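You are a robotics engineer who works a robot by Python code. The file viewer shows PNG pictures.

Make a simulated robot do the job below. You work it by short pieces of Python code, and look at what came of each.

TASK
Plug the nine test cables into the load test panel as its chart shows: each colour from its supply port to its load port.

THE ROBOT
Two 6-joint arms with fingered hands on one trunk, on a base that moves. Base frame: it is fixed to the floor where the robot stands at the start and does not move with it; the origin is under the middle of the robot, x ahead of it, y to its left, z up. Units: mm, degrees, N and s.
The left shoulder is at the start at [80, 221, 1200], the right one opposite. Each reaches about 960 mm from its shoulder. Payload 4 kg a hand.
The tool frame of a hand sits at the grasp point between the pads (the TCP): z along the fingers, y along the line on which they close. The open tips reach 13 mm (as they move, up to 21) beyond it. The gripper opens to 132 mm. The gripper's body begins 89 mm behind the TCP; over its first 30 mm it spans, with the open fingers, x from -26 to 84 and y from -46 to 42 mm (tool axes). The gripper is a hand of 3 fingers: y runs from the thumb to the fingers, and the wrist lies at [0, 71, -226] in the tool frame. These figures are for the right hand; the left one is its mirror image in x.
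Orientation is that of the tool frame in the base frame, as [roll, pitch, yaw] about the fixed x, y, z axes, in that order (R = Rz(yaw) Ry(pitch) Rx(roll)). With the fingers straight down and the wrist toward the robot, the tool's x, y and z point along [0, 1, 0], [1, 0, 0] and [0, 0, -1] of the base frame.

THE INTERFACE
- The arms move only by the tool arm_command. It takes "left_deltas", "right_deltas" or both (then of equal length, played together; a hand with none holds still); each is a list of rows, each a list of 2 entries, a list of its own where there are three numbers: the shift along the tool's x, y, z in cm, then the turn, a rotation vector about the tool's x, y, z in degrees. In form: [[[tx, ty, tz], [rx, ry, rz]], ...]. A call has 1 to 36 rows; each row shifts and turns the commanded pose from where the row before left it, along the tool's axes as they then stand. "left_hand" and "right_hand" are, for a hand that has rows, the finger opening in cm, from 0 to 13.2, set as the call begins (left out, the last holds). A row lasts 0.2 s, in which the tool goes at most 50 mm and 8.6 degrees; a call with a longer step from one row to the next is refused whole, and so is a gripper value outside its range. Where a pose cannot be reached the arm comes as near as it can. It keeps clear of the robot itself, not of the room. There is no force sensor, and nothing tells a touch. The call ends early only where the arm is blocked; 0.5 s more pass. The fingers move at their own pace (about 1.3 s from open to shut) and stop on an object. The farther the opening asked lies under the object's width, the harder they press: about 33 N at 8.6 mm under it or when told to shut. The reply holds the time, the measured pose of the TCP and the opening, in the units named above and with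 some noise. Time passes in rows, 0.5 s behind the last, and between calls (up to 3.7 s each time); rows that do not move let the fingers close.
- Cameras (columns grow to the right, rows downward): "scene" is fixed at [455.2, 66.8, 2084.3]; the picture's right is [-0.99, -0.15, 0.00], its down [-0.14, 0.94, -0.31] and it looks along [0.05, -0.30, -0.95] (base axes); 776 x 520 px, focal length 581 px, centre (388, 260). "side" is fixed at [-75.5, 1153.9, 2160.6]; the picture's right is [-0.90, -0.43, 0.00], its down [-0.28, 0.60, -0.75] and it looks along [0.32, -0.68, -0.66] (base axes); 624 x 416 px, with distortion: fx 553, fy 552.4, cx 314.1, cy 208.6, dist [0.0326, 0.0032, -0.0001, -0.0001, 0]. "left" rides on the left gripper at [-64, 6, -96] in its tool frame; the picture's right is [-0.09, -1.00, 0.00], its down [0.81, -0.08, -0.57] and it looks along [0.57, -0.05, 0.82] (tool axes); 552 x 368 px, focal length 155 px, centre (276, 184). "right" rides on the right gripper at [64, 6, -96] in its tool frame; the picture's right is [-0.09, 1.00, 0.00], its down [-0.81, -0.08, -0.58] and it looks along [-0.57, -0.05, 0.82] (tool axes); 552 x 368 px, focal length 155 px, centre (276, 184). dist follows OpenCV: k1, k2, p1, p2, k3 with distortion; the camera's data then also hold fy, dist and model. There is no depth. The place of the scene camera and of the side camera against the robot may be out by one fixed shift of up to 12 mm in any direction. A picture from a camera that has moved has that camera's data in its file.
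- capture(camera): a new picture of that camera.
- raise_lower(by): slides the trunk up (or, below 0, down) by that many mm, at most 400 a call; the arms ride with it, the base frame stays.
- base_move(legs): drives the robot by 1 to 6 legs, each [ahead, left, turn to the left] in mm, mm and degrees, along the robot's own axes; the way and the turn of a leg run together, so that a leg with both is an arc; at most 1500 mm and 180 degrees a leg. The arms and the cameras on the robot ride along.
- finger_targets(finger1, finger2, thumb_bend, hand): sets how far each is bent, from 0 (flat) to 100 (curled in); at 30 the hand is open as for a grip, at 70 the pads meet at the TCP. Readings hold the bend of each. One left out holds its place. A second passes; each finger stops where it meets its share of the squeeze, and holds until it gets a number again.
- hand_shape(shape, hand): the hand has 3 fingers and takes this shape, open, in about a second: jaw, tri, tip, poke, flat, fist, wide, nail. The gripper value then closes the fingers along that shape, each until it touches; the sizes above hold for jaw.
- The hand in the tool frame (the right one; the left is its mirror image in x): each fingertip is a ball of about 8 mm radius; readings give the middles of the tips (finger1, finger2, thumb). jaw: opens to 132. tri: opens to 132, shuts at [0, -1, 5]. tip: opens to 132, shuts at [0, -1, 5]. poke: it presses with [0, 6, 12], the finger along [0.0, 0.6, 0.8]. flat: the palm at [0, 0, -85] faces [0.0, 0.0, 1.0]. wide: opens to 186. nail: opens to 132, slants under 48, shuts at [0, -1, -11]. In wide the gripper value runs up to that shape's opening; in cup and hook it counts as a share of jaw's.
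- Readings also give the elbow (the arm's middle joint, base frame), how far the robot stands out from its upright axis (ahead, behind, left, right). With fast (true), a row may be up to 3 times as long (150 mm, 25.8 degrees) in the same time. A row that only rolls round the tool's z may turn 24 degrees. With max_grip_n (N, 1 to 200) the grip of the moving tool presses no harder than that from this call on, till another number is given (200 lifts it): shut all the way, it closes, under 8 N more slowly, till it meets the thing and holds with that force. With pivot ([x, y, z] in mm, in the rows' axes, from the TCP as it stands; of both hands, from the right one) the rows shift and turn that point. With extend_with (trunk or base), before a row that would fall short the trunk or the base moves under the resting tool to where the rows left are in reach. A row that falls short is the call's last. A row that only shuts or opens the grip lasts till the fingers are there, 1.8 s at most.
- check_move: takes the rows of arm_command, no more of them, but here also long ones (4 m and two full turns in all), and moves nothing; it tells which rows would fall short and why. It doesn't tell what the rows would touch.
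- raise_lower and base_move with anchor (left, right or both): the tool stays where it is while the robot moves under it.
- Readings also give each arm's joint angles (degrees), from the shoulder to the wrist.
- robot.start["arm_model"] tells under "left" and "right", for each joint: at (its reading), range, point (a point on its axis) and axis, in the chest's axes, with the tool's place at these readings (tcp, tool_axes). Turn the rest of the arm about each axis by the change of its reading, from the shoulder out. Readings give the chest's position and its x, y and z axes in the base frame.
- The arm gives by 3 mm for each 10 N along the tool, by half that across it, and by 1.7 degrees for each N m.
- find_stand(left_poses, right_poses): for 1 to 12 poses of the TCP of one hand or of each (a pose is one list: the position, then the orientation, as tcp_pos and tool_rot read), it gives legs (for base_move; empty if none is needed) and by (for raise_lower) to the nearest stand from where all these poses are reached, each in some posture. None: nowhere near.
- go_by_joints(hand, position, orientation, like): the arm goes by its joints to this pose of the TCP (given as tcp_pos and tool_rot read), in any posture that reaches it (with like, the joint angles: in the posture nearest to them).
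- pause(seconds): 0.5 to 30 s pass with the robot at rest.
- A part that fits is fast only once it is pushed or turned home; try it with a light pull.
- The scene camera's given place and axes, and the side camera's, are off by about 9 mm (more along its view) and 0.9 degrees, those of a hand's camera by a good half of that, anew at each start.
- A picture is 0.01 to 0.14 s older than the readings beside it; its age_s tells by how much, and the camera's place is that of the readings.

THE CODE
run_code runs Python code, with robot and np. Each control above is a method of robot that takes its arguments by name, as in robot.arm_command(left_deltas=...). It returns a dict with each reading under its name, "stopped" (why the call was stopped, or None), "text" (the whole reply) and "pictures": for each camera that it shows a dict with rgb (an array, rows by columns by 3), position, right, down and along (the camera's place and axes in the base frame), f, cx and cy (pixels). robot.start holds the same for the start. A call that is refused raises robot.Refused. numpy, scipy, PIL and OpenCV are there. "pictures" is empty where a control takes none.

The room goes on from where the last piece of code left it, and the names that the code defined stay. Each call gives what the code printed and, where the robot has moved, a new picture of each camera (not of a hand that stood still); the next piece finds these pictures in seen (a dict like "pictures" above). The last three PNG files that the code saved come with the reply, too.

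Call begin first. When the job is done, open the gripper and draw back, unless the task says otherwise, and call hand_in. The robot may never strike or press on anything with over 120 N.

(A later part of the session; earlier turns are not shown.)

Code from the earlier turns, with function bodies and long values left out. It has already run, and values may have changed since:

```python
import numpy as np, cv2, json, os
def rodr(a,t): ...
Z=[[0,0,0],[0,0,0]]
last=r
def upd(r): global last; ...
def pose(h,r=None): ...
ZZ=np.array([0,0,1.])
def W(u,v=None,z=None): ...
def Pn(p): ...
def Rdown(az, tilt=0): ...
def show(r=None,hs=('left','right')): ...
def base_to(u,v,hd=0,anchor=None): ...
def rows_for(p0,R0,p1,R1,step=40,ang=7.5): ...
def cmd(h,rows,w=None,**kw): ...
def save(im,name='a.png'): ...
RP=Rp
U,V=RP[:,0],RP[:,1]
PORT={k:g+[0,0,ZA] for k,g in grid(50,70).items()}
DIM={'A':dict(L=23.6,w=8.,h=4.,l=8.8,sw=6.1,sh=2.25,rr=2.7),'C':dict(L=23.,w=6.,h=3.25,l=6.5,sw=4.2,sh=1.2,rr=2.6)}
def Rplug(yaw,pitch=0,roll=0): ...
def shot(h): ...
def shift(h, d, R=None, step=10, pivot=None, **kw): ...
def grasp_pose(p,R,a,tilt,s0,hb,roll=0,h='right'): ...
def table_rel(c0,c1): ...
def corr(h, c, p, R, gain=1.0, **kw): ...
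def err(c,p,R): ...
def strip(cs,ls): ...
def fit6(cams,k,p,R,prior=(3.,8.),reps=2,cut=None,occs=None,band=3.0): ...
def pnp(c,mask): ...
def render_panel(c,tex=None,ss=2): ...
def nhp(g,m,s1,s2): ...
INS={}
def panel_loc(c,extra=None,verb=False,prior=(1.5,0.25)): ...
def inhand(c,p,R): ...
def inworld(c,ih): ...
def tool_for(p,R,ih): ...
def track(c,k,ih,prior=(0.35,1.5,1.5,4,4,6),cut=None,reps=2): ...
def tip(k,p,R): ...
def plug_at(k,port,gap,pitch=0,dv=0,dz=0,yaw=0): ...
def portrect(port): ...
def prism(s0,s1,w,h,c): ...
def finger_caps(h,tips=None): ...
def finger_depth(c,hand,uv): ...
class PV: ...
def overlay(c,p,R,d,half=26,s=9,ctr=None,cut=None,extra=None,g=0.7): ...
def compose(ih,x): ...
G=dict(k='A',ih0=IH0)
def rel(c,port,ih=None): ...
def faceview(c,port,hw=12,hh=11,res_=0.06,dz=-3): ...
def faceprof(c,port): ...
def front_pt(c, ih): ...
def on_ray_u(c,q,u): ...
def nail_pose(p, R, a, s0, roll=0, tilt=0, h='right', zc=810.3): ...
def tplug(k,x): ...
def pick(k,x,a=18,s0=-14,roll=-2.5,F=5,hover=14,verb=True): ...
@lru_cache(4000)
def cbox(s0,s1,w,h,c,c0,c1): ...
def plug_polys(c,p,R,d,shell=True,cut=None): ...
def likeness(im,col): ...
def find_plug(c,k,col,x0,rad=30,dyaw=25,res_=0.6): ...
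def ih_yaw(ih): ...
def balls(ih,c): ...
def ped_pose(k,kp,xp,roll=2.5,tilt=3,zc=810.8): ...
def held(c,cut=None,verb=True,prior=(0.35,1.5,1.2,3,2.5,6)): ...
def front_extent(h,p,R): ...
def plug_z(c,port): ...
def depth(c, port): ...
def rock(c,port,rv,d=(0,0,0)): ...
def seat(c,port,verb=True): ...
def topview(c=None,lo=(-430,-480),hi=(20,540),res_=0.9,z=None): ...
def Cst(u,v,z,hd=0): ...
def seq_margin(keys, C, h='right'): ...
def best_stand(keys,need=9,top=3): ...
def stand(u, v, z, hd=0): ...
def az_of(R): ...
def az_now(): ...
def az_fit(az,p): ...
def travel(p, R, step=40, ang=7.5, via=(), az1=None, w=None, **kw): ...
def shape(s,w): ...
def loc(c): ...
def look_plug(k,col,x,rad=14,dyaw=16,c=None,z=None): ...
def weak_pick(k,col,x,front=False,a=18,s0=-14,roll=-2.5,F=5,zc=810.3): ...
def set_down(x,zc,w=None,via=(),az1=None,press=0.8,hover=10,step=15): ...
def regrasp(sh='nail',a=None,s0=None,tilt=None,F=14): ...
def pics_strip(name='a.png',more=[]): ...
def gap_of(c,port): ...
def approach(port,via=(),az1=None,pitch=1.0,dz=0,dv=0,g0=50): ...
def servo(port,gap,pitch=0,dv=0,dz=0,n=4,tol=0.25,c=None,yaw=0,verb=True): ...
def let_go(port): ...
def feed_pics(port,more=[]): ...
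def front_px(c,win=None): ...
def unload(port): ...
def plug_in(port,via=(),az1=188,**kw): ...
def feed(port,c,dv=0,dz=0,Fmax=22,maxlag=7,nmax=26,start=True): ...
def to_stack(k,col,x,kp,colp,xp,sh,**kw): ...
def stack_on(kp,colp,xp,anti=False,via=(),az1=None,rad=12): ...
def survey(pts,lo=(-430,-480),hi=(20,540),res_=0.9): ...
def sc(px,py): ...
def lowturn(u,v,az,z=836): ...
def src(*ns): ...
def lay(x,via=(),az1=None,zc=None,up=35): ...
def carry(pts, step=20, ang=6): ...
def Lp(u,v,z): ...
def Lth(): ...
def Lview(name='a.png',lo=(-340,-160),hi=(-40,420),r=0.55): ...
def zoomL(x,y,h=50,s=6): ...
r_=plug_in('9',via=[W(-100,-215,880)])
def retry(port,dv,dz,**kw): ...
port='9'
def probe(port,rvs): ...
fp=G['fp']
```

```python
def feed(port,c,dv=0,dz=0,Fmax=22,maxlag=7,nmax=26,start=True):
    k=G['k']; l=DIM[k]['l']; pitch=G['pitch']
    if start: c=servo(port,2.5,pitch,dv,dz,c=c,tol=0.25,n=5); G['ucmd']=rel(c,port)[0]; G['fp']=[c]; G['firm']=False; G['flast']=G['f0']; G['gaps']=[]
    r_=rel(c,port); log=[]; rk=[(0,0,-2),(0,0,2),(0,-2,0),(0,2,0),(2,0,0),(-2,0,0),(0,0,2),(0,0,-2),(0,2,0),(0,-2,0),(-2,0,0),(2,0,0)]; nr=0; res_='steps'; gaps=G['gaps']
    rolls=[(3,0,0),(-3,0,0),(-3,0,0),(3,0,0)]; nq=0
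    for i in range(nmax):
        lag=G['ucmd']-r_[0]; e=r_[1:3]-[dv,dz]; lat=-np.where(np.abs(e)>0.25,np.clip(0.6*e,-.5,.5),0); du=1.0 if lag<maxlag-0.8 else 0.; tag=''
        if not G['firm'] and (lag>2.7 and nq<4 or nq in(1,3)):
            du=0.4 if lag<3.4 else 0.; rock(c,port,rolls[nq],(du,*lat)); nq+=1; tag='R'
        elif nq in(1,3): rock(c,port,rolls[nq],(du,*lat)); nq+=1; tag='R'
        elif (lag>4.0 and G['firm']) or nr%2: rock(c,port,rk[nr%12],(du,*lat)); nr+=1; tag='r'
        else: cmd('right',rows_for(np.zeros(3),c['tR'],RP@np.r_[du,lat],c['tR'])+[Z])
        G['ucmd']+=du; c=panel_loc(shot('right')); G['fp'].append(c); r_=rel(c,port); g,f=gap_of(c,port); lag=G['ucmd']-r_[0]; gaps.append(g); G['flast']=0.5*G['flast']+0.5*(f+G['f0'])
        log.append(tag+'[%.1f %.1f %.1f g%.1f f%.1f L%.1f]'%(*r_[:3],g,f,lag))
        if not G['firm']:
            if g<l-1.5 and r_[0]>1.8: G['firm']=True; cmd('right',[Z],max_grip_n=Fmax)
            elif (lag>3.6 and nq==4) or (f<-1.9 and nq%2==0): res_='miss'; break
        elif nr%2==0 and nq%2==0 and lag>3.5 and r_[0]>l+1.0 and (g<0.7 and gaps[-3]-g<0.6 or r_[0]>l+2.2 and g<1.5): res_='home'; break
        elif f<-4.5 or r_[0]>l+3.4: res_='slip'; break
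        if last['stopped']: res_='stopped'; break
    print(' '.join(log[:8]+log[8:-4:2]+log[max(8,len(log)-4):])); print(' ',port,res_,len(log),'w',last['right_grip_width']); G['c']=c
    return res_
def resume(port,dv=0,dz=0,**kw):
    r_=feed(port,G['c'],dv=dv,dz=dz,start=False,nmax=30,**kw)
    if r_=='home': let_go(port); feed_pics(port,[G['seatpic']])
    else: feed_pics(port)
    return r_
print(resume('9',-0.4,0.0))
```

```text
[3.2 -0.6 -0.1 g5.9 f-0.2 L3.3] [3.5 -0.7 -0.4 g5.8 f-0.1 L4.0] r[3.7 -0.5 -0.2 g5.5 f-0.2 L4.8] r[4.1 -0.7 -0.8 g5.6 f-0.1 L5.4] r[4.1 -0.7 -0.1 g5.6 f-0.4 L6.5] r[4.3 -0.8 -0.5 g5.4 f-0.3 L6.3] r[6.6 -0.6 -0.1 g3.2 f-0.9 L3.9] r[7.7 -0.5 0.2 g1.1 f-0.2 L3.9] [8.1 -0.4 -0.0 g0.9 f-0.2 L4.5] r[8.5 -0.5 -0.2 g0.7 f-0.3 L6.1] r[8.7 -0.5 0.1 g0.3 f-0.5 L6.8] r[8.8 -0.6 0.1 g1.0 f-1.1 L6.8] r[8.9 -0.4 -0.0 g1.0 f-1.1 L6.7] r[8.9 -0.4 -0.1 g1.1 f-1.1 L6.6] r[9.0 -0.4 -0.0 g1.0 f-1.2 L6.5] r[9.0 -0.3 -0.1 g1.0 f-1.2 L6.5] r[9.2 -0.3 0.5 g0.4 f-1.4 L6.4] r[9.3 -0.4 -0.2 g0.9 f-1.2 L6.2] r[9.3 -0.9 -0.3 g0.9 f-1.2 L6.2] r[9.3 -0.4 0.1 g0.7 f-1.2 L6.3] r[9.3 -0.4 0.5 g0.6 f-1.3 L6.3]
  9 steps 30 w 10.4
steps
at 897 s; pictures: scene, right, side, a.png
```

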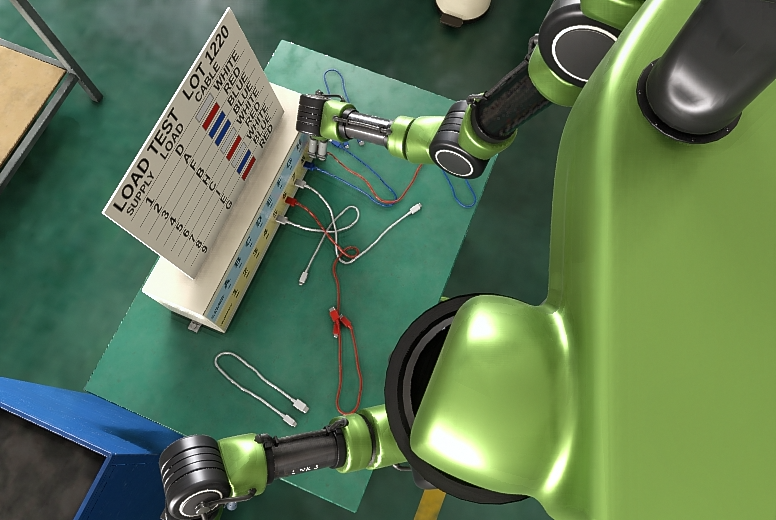

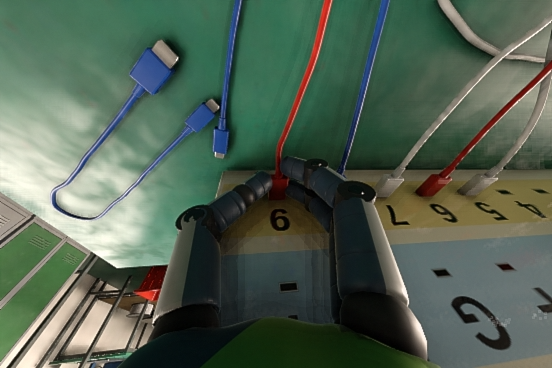

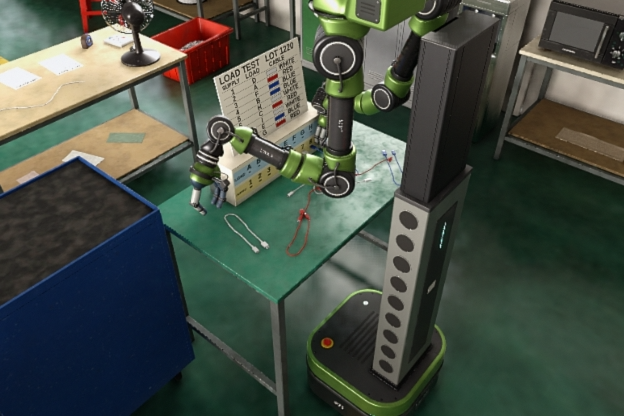

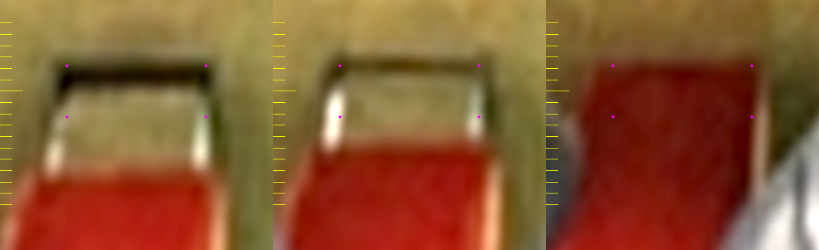

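```python
s9=let_go('9')
def look_port(port,gap=38,up=24,dv=0):
    # a standard view of a port with the empty hand
    p=W(PORT[port]+[-gap,dv,up]); travel(p,Rdown(186),az1=186,step=25); return panel_loc(shot('right'))
ims=[]
for pt in '9876':
    c=look_port(pt); ps,Rs=seat(c,pt); ims.append(cv2.resize(faceview(c,pt),(273,250)))
save(np.hstack(ims),'a.png')
```

```text
unloaded 9.3 -> [8.67 8.41] cmd 8.5
seat 9 [-0.75  0.15  0.03] [-0.56  0.15 -0.49] 0.71
seat 9 [-0.62  0.1   0.08] [-0.7   0.46 -0.59] 0.68
seat 8 [ 0.08  0.18 -0.04] [-0.09 -0.19  0.03] 0.6
seat 7 [ 0.25  0.12 -0.01] [ 0.35  0.01 -0.24] 0.88
seat 6 [-0.1  -0.01  0.02] [-1.86  0.16 -0.1 ] 0.73
at 906 s; pictures: scene, right, side, a.png
```

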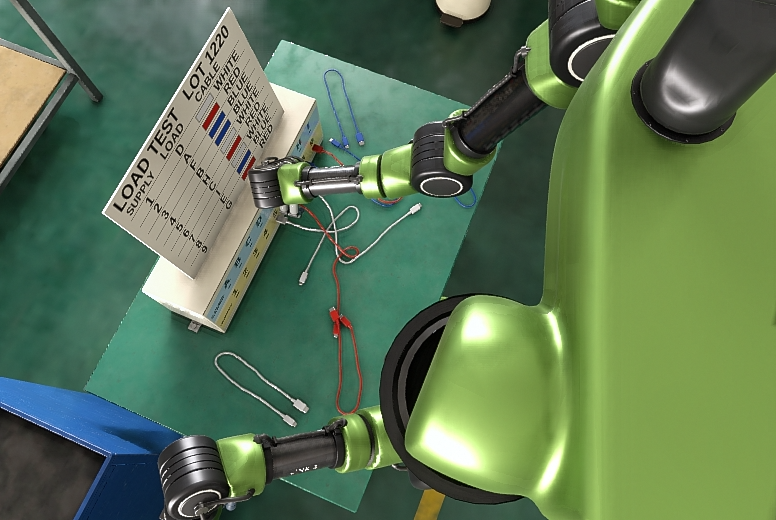

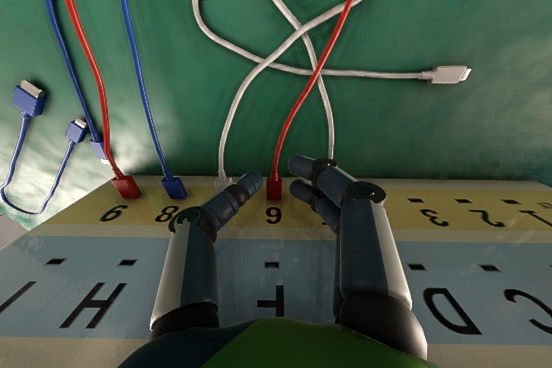

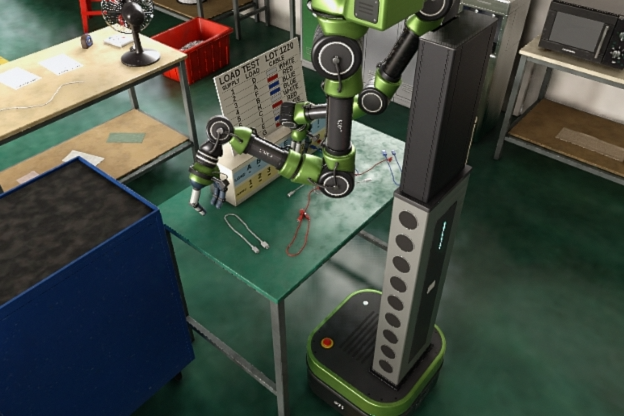

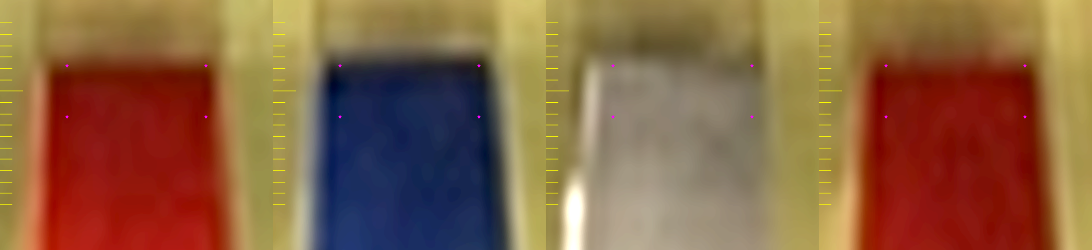

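```python
def seats(ports,views=((38,24,0),(45,34,6),(32,30,-6),(50,22,0))):
    out={}
    for pt in ports:
        o=[]
        for g,up,dv in views:
            c=look_port(pt,g,up,dv); ps,Rs=seat(c,pt,verb=False); o.append((Pn(ps)-PORT[pt])[0])
        out[pt]=np.array(o); print(pt,out[pt],'mean %.2f'%np.mean(o))
    return out
S1=seats('56789')
```

```text
5 [-0.03  0.09  0.    0.05] mean 0.03
6 [-0.03 -0.03 -0.07 -0.13] mean -0.06
7 [-0.06 -0.41 -0.77  0.08] mean -0.29
8 [ 0.11 -0.17 -0.35  0.01] mean -0.10
9 [-0.74 -0.62 -0.32 -0.82] mean -0.63
at 923 s; pictures: scene, right, side
```

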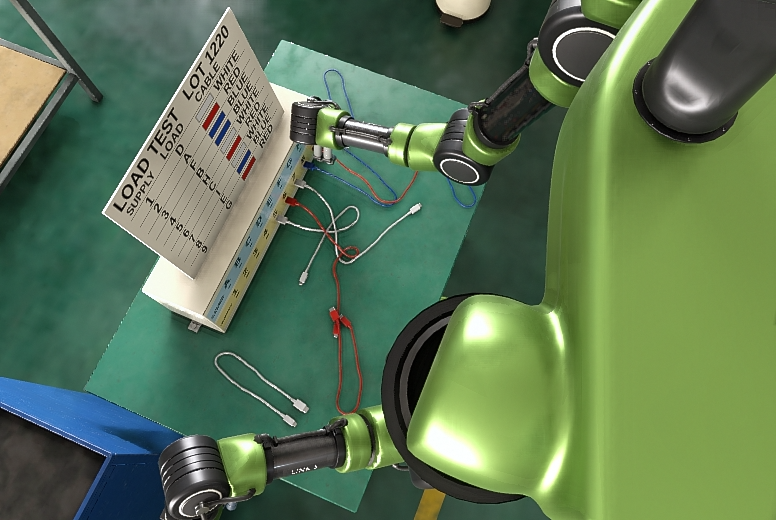

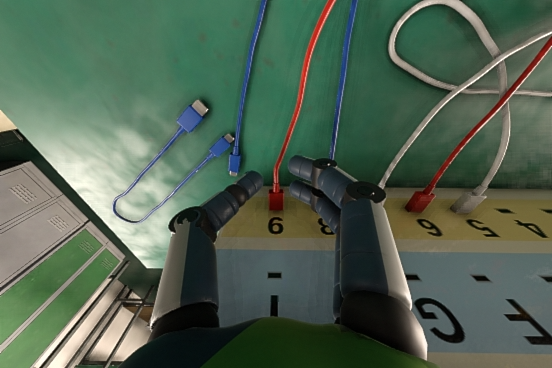

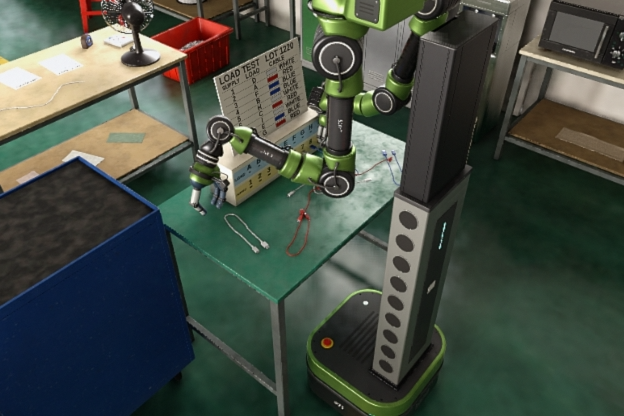

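```python
def goto_tool(pg,Rg,n=3,tol=0.35):
    c=panel_loc(shot('right'))
    for i in range(n):
        e_=err(c,pg,Rg)
        if np.abs(e_[:3]).max()<tol and np.abs(e_[3:]).max()<0.7: break
        corr('right',c,pg,Rg,1 if np.abs(e_[:3]).max()>2 else 0.75); c=panel_loc(shot('right'))
    return c
def repush(port,F=28,lagmax=7.5,a=None,s0=-16.5,gap=0.3):
    k='A' if port.isdigit() else 'C'; a=a or (11 if k=='A' else 13); w=22 if k=='A' else 19
    ps,Rs=W(PORT[port]+[-gap,0,0]),Rplug(0); pg,Rg=grasp_pose(ps,Rs,a,4,s0,0,0)
    print('front',front_extent('right',pg,Rg))
    travel(pg+ZZ*26-U*10,Rg,az1=180+a,step=25); shape('jaw',w); c=goto_tool(pg+ZZ*12-U*2,Rg,1); c=goto_tool(pg,Rg); print(err(c,pg,Rg))
    cmd('right',[Z,Z],w=0,max_grip_n=8); cmd('right',[Z,Z],max_grip_n=F); c=panel_loc(shot('right'))
    G.update(k=k,col=INS[port],ih=inhand(c,ps,Rs),pitch=0); G['fit']=G['ih0']=G['ih']; G['flast']=-0.4; G['f0']=front_px(c); G['ucmd']=rel(c,port)[0]; r0=rel(c,port); log=[]
    rk=[(0,0,-2),(0,0,2),(0,-2,0),(0,2,0),(2,0,0),(-2,0,0),(0,0,2),(0,0,-2),(0,2,0),(0,-2,0),(-2,0,0),(2,0,0)]; r_=r0
    for i in range(15):
        lag=G['ucmd']-r_[0]; du=float(np.clip(lagmax-lag,0,1.6)); e=r_[1:3]-r0[1:3]; lat=-np.where(np.abs(e)>0.25,np.clip(0.6*e,-.5,.5),0)
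        rock(c,port,rk[i-3] if i>=3 else (0,0,0),(du,*lat)); G['ucmd']+=du; c=panel_loc(shot('right')); r_=rel(c,port); g,f=gap_of(c,port); G['flast']=0.5*G['flast']+0.5*(f+G['f0'])
        log.append('[%.1f g%.1f f%.1f L%.1f]'%(r_[0]-r0[0],g,f,G['ucmd']-r_[0]))
        if r_[0]-r0[0]>gap+2.6 and i%2==0: break
    print(' '.join(log),'w',last['right_grip_width']); G['c']=c
    # ease off, leaving a little push, and open
    lag=G['ucmd']-r_[0]; shift('right',-U*max(lag-0.5,0)); cmd('right',[Z],w=w,max_grip_n=30); shift('right',-U*3+ZZ*14); shift('right',-U*9+ZZ*14)
repush('9'); S2=seats('9')
```

```text
front [-4.45 -8.84 -6.44 -5.73 -2.6 ]
[ 0.25 -0.17 -0.27  0.14  0.21 -0.09]
[0.1 g0.3 f-0.0 L1.5] [0.4 g0.3 f-0.1 L2.8] [0.5 g0.4 f-0.2 L4.3] [0.7 g0.4 f-0.3 L5.7] [0.7 g0.4 f-0.5 L7.3] [1.0 g0.2 f-0.6 L7.2] [1.1 g0.4 f-0.5 L7.4] [1.2 g0.2 f-0.6 L7.4] [1.2 g0.1 f-0.8 L7.4] [1.2 g0.1 f-0.8 L7.6] [1.2 g0.2 f-1.0 L7.5] [0.9 g0.2 f-1.1 L7.8] [1.1 g0.2 f-1.3 L7.6] [1.0 g0.1 f-1.4 L7.8] [1.2 g0.3 f-1.4 L7.6] w 8.9
9 [0.04 0.07 0.31 0.06] mean 0.12
at 944 s; pictures: scene, side
```

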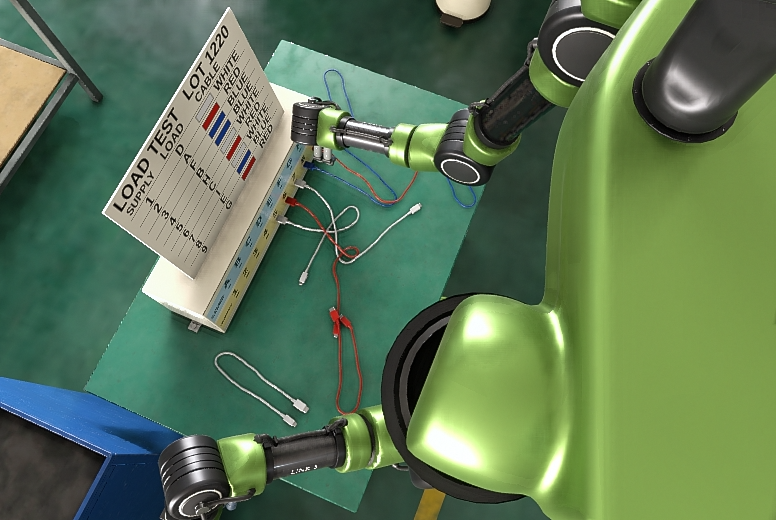

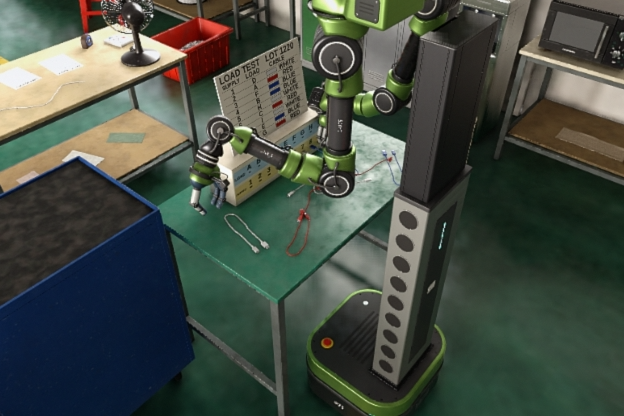

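```python
def let_go(port):
    k=G['k']; lag=G['ucmd']-rel(G['c'],port)[0]; shift('right',-U*max(lag-0.5,0)); cmd('right',[Z],w=20 if k=='A' else 17); INS[port]=G['col']
    shift('right',-U*3+ZZ*14); shift('right',-U*9+ZZ*14); c=panel_loc(shot('right')); G['cseat']=c; ps,Rs=seat(c,port); G['seatpic']=overlay(c,ps,Rs,DIM[k],half=25,s=5,cut=0.3)
    shift('right',-U*25+ZZ*25); return (Pn(ps)-PORT[port])[0]
repush('8',gap=0.1); repush('7',gap=0.2); S3=seats('78'); shift('right',-U*60+ZZ*40,step=25); save(topview(),'a.png')
```

```text
front [-4.25 -8.64 -6.24 -5.53 -2.4 ]
[-0.11 -0.26 -0.06 -0.15 -0.07 -0.14]
[-0.0 g-0.1 f-0.2 L1.6] [0.3 g0.1 f-0.4 L2.9] [0.4 g0.4 f-0.7 L4.4] [0.6 g0.1 f-0.5 L5.8] [1.0 g0.1 f-0.5 L7.0] [1.2 g-0.1 f-0.7 L7.3] [1.3 g0.1 f-0.8 L7.4] [1.3 g-0.2 f-0.6 L7.5] [1.3 g0.0 f-0.9 L7.5] [1.5 g-0.2 f-0.8 L7.4] [1.4 g-0.2 f-0.8 L7.6] [1.3 g-0.3 f-0.9 L7.6] [1.4 g-0.2 f-1.2 L7.6] [1.5 g-0.2 f-1.2 L7.5] [1.5 g-0.1 f-1.3 L7.5] w 9.9
front [-4.35 -8.74 -6.34 -5.63 -2.5 ]
[-0.12  0.31 -0.28  0.06 -0.37  0.06]
[0.2 g-0.1 f-0.1 L1.4] [0.4 g-0.2 f-0.2 L2.8] [0.6 g-0.1 f-0.4 L4.2] [0.8 g-0.2 f-0.0 L5.6] [1.5 g-0.5 f-0.1 L6.5] [1.9 g-1.0 f-0.6 L7.1] [1.9 g-0.8 f-0.4 L7.5] [2.0 g-0.8 f-0.4 L7.4] [2.0 g-1.1 f-0.4 L7.5] [2.1 g-1.2 f-0.7 L7.4] [2.0 g-1.0 f-0.8 L7.6] [1.9 g1.3 f-2.8 L7.8] [2.0 g-1.1 f-0.9 L7.6] [2.0 g-1.3 f-0.6 L7.6] [2.0 g-1.4 f-0.5 L7.6] w 8.0
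7 [-0.21  0.96  0.9   1.23] mean 0.72
8 [0.67 0.65 0.42 0.94] mean 0.67
at 990 s; pictures: scene, right, side, a.png
```

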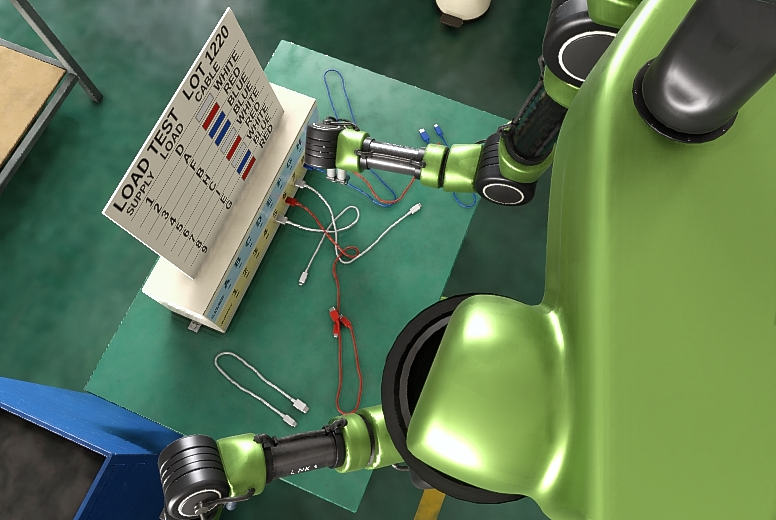

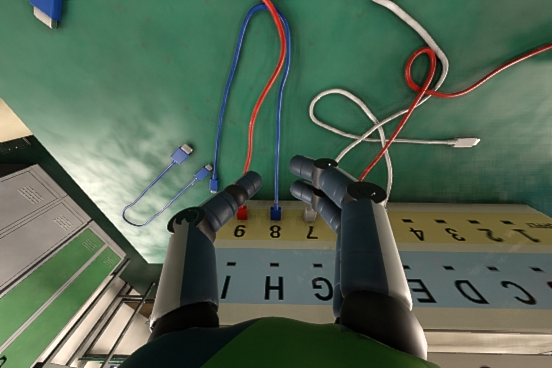

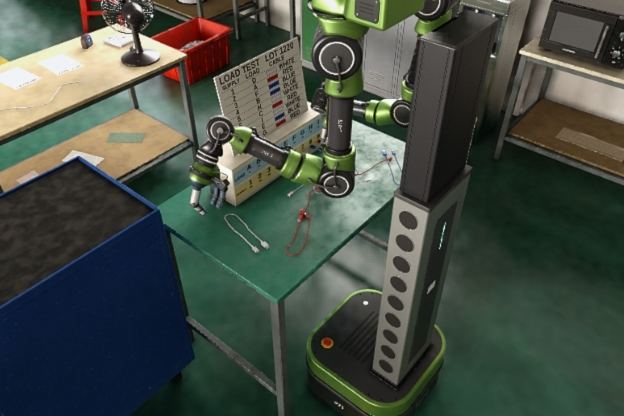

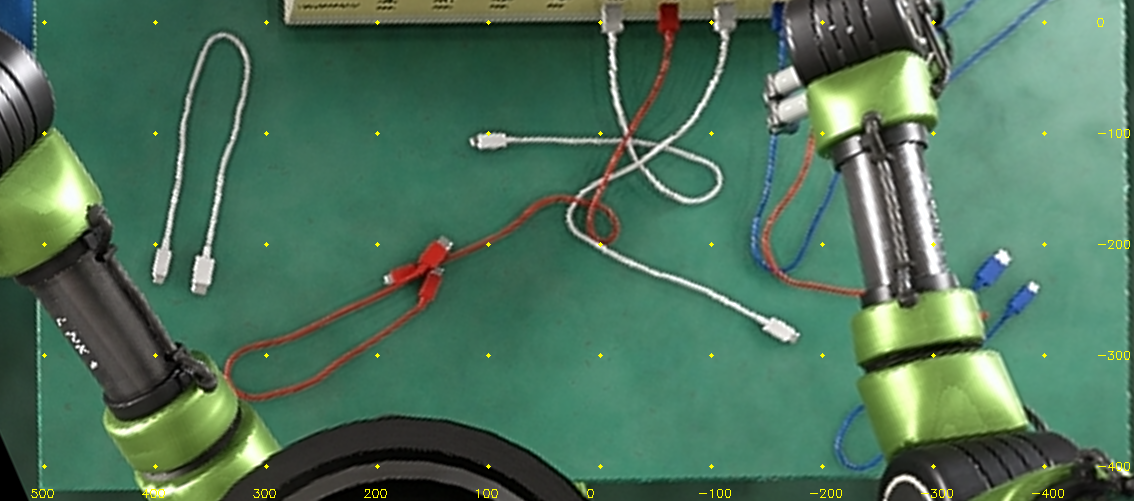

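```python
upd(robot.pause(seconds=30)); upd(robot.pause(seconds=30)); S4=seats('98765')
ims=[]
for pt in '56789':
    c=look_port(pt,50,22); ims.append(cv2.resize(faceview(c,pt),(273,250)))
save(np.hstack(ims),'a.png'); print(c['dx'][:3]@RP, c['dx'][3:])
```

```text
9 [-0.16  0.05  0.33 -0.09] mean 0.03
8 [0.56 0.78 0.46 0.71] mean 0.63
7 [-0.3   0.09  0.36  1.18] mean 0.33
6 [-0.1  -0.   -0.24 -0.17] mean -0.13
5 [-0.16 -0.25  0.05  0.1 ] mean -0.06
[-0.76  0.39  0.18] [-0.01  0.24 -0.15]
at 1073 s; pictures: scene, right, side, a.png
```

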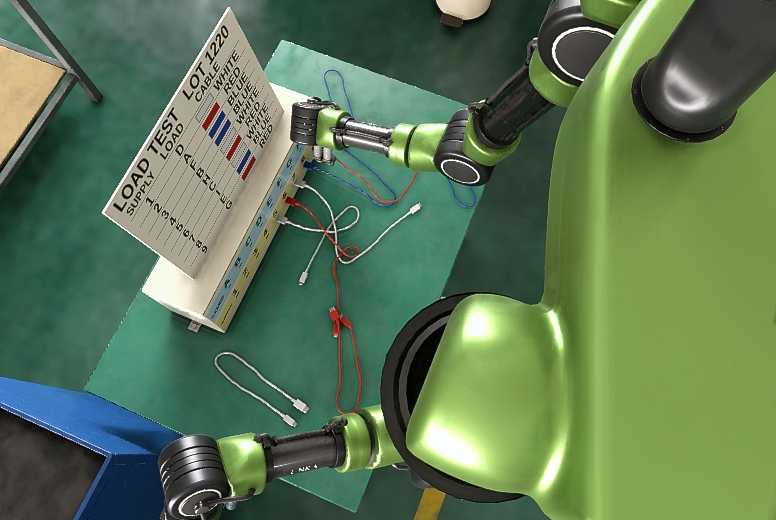

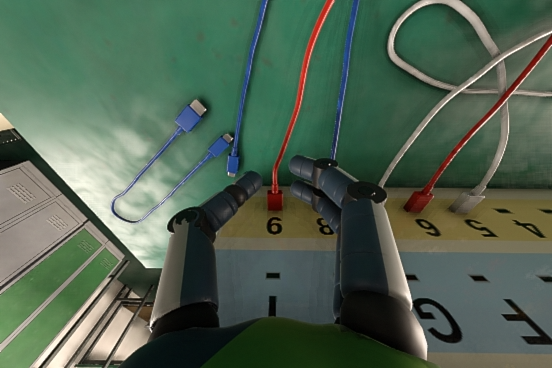

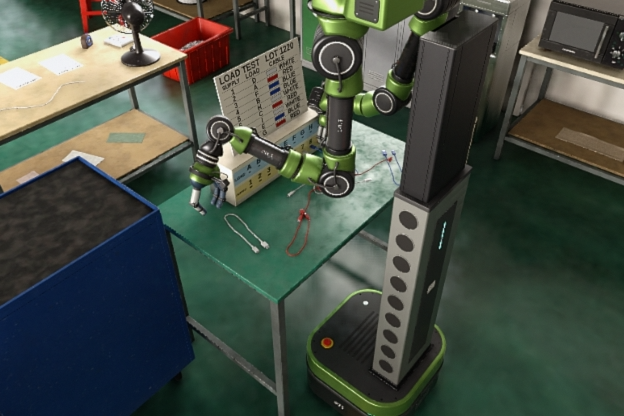

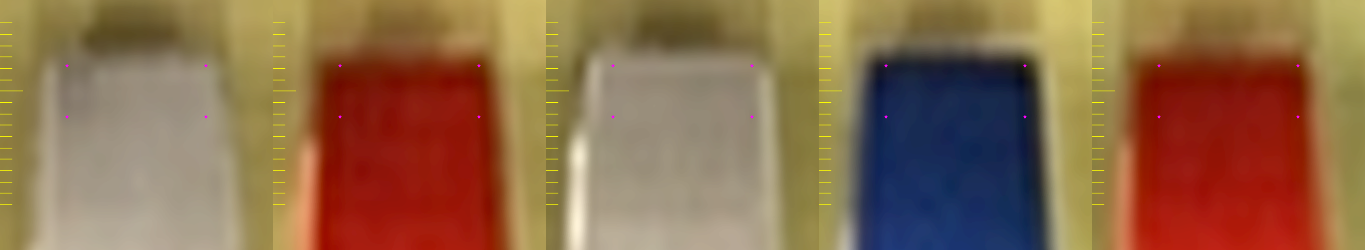

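```python
shift('right',-U*60+ZZ*40,step=25)
print(best_stand([(-110,-200,900,186),(-200,100,880,170),(-220,160,850,150),(-215,155,800,150),(-80,150,850,190),(-20,150,850,190)]))
```

```text
[(-99, 'now'), (4, (-520, 250, 1580, 0)), (2, (-520, 175, 1580, 0)), (3, (-590, 100, 1580, 20))]
at 1074 s; pictures: scene, right, side
```

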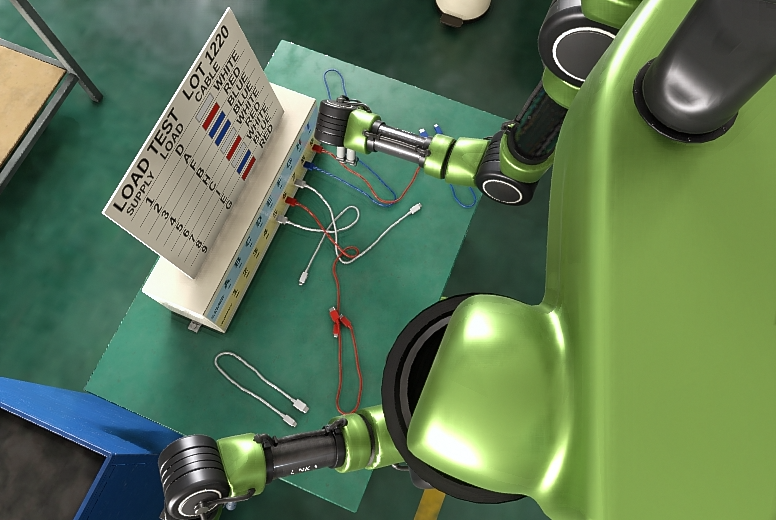

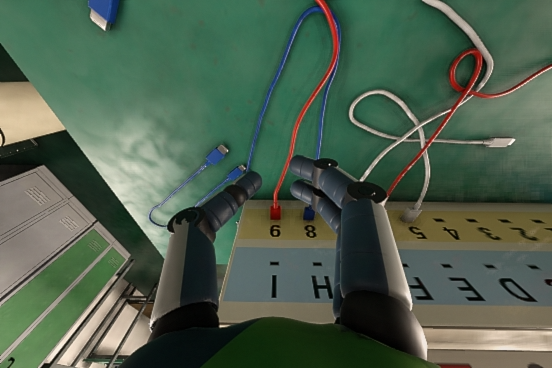

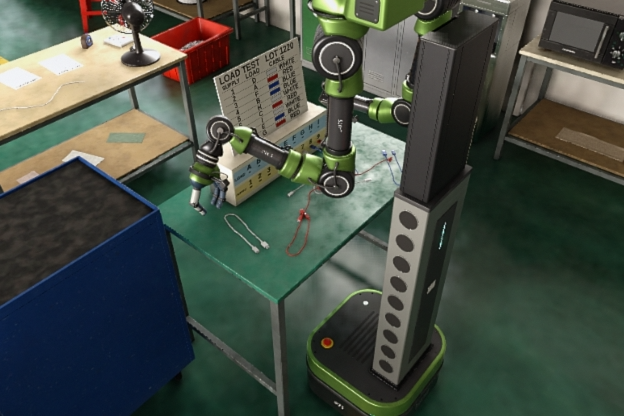

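```python
print('pick150 | port1 port2 port4 | loadA')
for u,v,hd in [(-520,190,0),(-460,190,0),(-400,190,0),(-460,150,15),(-460,100,30),(-520,100,30),(-720,400,0),(-720,300,0)]:
    for z in (1470,1530,1585):
        C=Cst(u,v,z,hd)
        print((u,v,hd,z),[round(seq_margin(k,C)) for k in ([(-220,160,850,150),(-215,155,800,150)],[(-80,200,850,190),(-20,200,850,190)],[(-80,150,850,190),(-20,150,850,190)],[(-80,50,850,190),(-20,50,850,190)],[(-80,200,940,190),(-20,200,920,190)])])
```

```text
pick150 | port1 port2 port4 | loadA
(-520, 190, 0, 1470) [-16, 6, 8, 14, -6]
(-520, 190, 0, 1530) [-7, 15, 16, 22, 2]
(-520, 190, 0, 1585) [3, 5, 25, 30, 9]
(-460, 190, 0, 1470) [-18, 1, 3, 11, -11]
(-460, 190, 0, 1530) [-8, 10, 12, 19, -3]
(-460, 190, 0, 1585) [2, 19, 20, 27, 5]
(-400, 190, 0, 1470) [-18, -3, -1, 8, -16]
(-400, 190, 0, 1530) [-8, 5, 8, 16, -8]
(-400, 190, 0, 1585) [2, 14, 16, 24, 0]
(-460, 150, 15, 1470) [-18, -3, -1, 7, -16]
(-460, 150, 15, 1530) [-8, 5, 7, 15, -8]
(-460, 150, 15, 1585) [1, 14, 16, 23, 0]
(-460, 100, 30, 1470) [-17, -7, -5, 3, -20]
(-460, 100, 30, 1530) [-7, 2, 4, 11, -11]
(-460, 100, 30, 1585) [2, 11, 12, 19, -3]
(-520, 100, 30, 1470) [-18, -3, -1, 7, -15]
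(-520, 100, 30, 1530) [-8, 6, 8, 15, -7]
(-520, 100, 30, 1585) [1, 15, 16, 23, 1]
(-720, 400, 0, 1470) [3, -99, -99, -99, 20]
(-720, 400, 0, 1530) [12, -99, -99, -99, -99]
(-720, 400, 0, 1585) [-99, -99, -99, -99, -99]
(-720, 300, 0, 1470) [-2, -99, -99, -99, 11]
(-720, 300, 0, 1530) [8, -99, -99, -99, -99]
(-720, 300, 0, 1585) [-99, -99, -99, -99, -99]
at 1074 s; pictures: none, as the robot has not moved
```

```python
travel(W(-170,-100,890),Rdown(180),az1=180); base_to(-525,188); shape('nail',32)
travel(W(-225,150,845),Rdown(165),az1=165,via=[(W(-200,100,885),175)]); c=shot('right'); save(topview(c,lo=(-300,60),hi=(-120,280),res_=0.25),'a.png'); show()
```

```text
t 1082.0 stopped None base [308.6, -92.9, -15.0] chest [310.6, -93.4, 1586.1]
  left panel [-195.55  656.17 1115.6 ] rot [-179.8, 0.4, -15.8] w 29.5 q [35.1, -7.2, 0.0, 126.2, -31.7, -92.3, -135.2]
  right panel [-227.72  151.48  847.5 ] rot [-179.8, 0.2, 150.1] w 31.7 q [-46.8, -0.3, 0.0, 73.0, -18.9, -108.2, -28.3]
at 1082 s; pictures: scene, right, left, side, a.png
```

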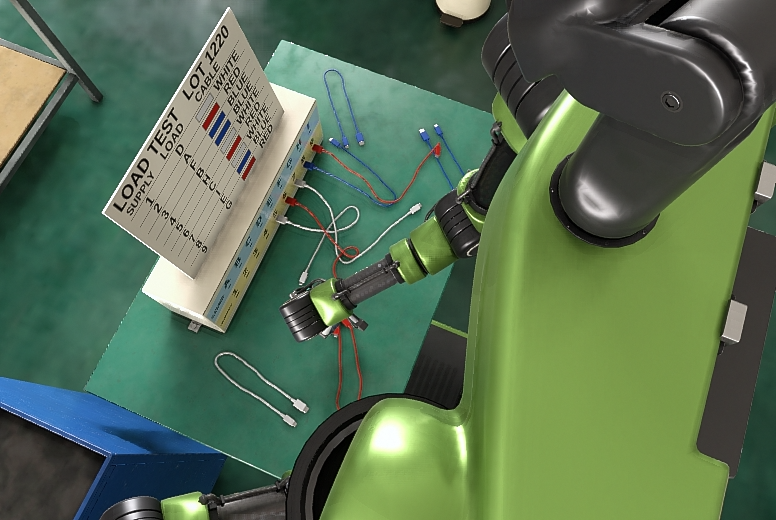

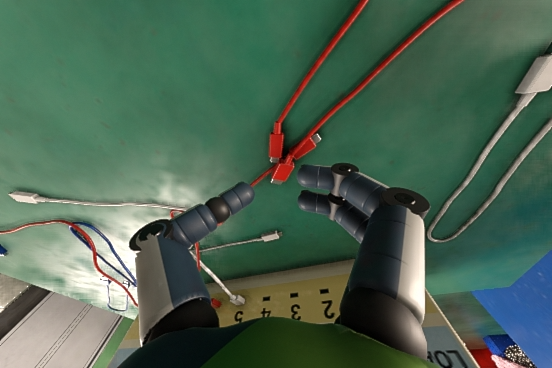

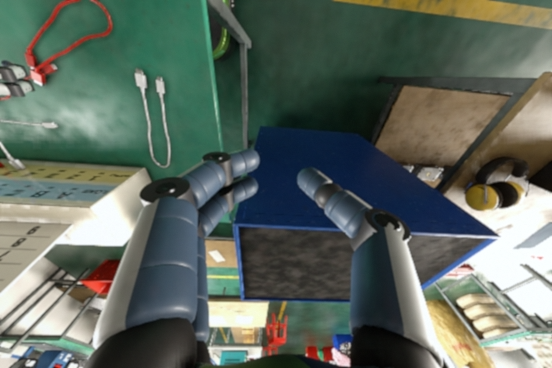

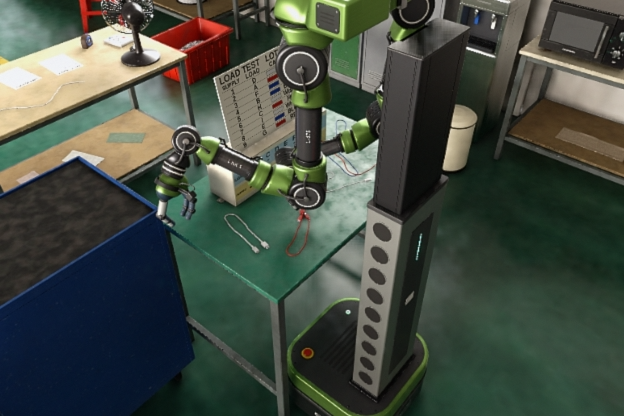

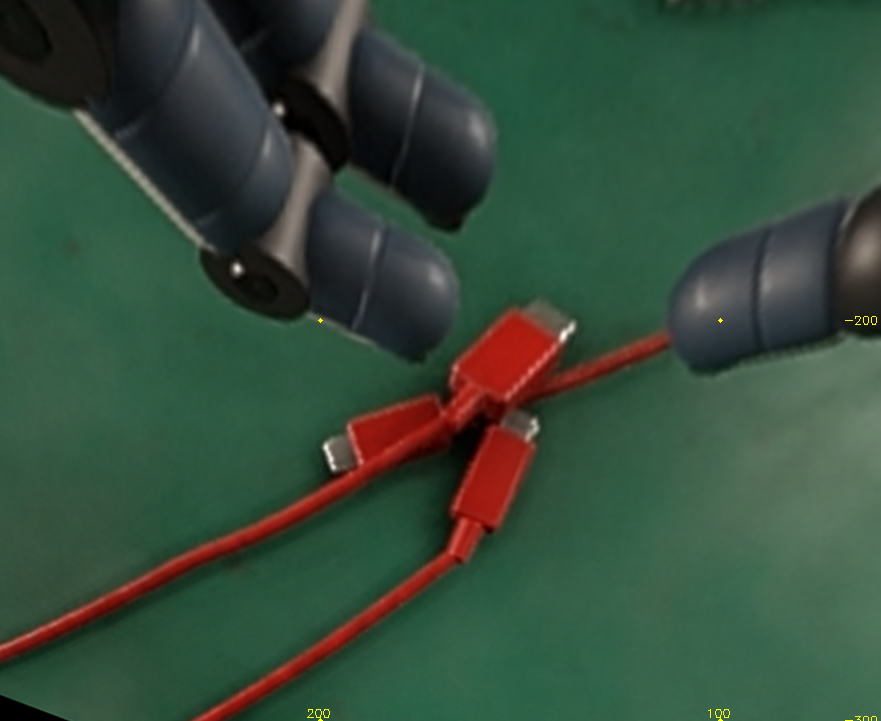

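```python
shape('jaw',70)
def thumbpos(): 
    p,R=pose('right'); return Pn(p+R@np.array(last['right_fingertips'][2]))
def thumb_to(u,v,z,R,**kw): return travel(W(u,v,z)-R@np.array(last['right_fingertips'][2]),R,az1=az_now()+((az_of(R)-az_now()+180)%360-180),**kw)
R=Rdown(150)@rodr([1,0,0],np.radians(-4)); print(last['right_fingertips'])
thumb_to(-229,143,835,R); thumb_to(-229,143,815.5,R,step=8); print(thumbpos())
shift('right',RP@np.array([28,28,0.]),step=6); print(thumbpos()); shift('right',RP@np.array([-5,-5,0.]),step=6); shift('right',ZZ*25)
c=shot('right'); save(topview(c,lo=(-300,60),hi=(-120,280),res_=0.25),'a.png')
```

```text
[[12.1, 43.2, 5.3], [-12.4, 42.8, 5.3], [-0.2, -42.3, 4.0]]
[-230.19  142.68  815.37]
[-202.69  170.63  813.9 ]
at 1091 s; pictures: scene, right, side, a.png
```

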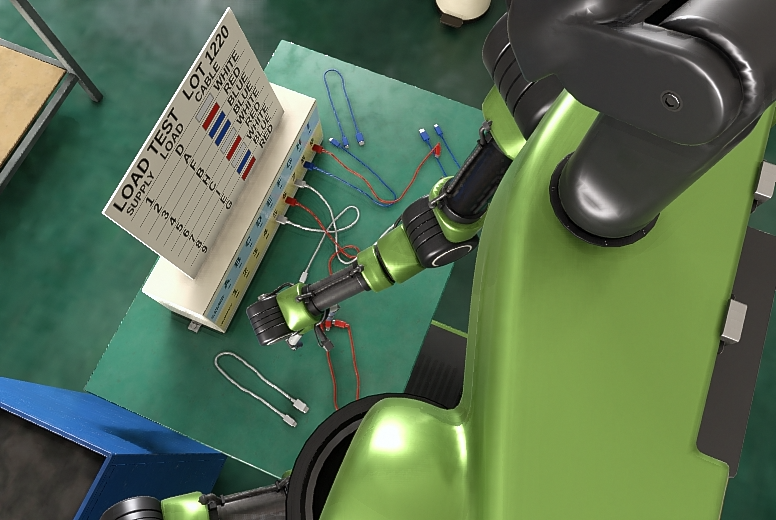

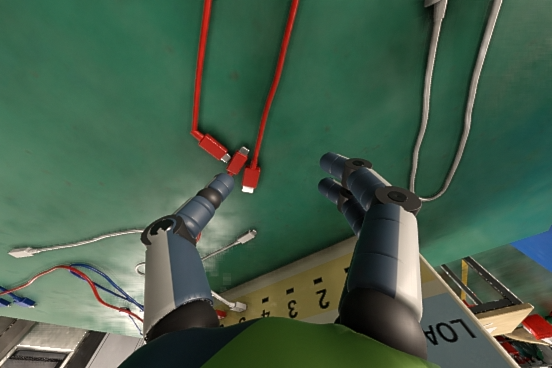

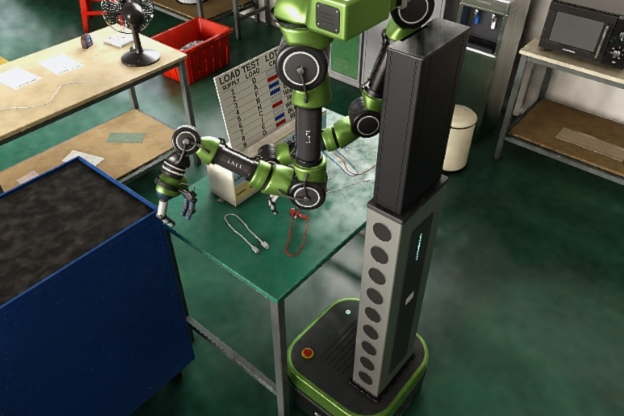

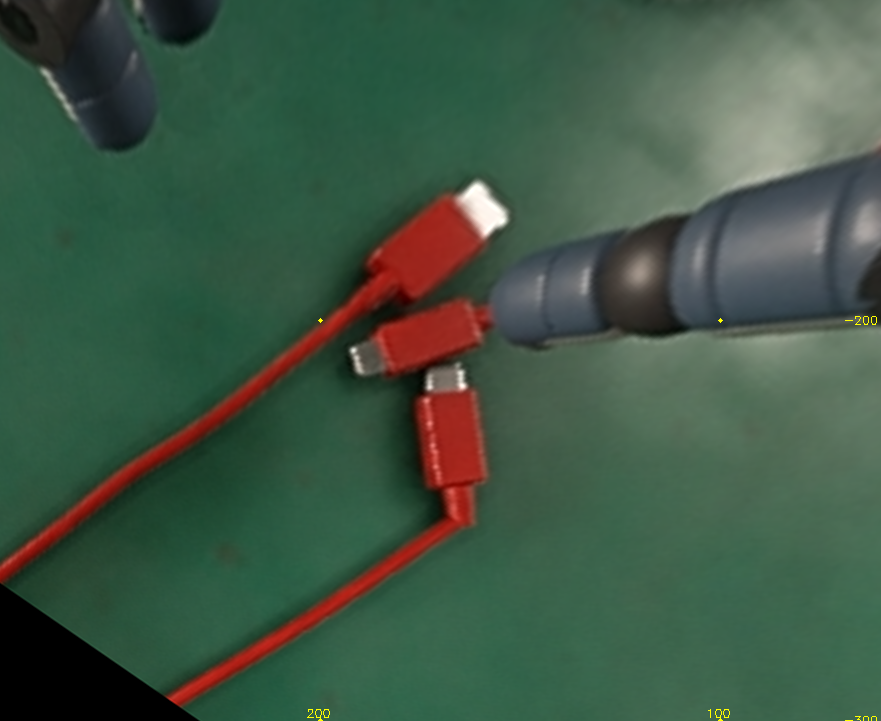

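```python
R=Rdown(155)@rodr([1,0,0],np.radians(-10))
thumb_to(-183,172,832,R); thumb_to(-183,172,820,R,step=6); print(thumbpos())
for i in range(3): shift('right',[0,0,-1.6]); print(thumbpos())
shift('right',RP@np.array([34,22,0.]),step=5); print(thumbpos()); shift('right',ZZ*25)
c=shot('right'); save(topview(c,lo=(-280,80),hi=(-100,300),res_=0.25),'a.png')
```

```text
[-182.26  171.11  819.34]
[-181.79  171.63  819.51]
[-182.04  171.5   819.29]
[-182.68  171.09  817.04]
[-149.21  193.09  816.41]
at 1099 s; pictures: scene, right, side, a.png
```

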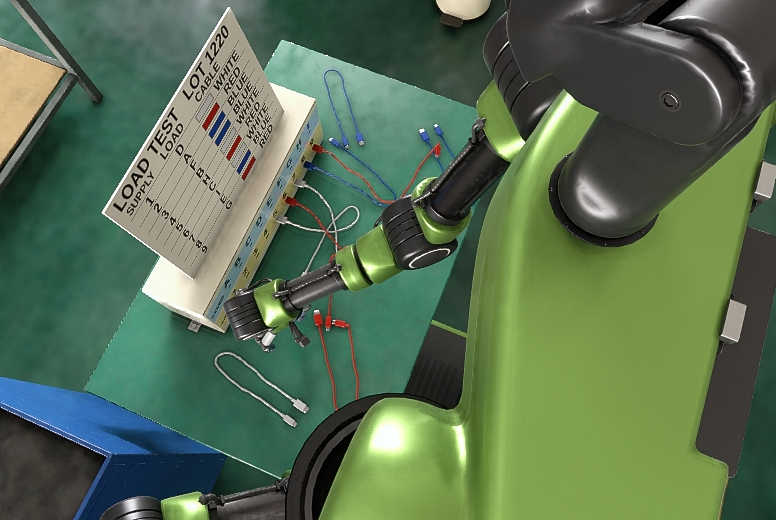

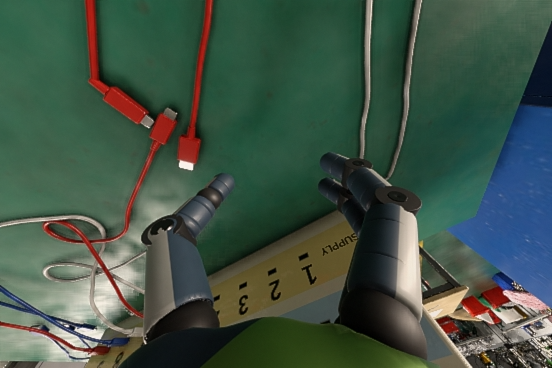

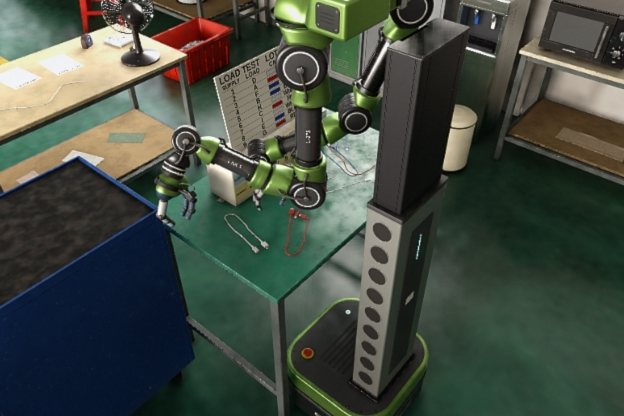

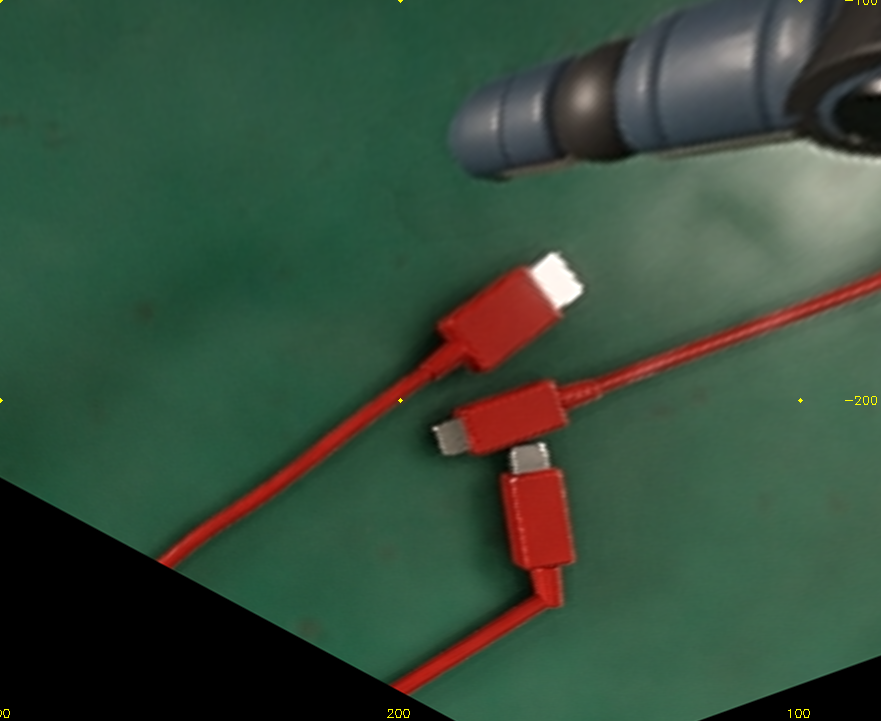

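```python
R=Rdown(150)@rodr([1,0,0],np.radians(-10))
thumb_to(-187.5,153,835,R); thumb_to(-187.5,153,811,R,step=6); print(thumbpos())
shift('right',RP@np.array([6,22,0.]),step=5); shift('right',RP@np.array([16,20,0.]),step=5); print(thumbpos()); shift('right',RP@np.array([-4,-4,0.]),step=6); shift('right',ZZ*25)
c=shot('right'); save(topview(c,lo=(-280,80),hi=(-100,300),res_=0.25),'a.png')
```

```text
[-186.37  153.54  812.29]
[-165.99  194.82  811.96]
at 1107 s; pictures: scene, right, side, a.png
```

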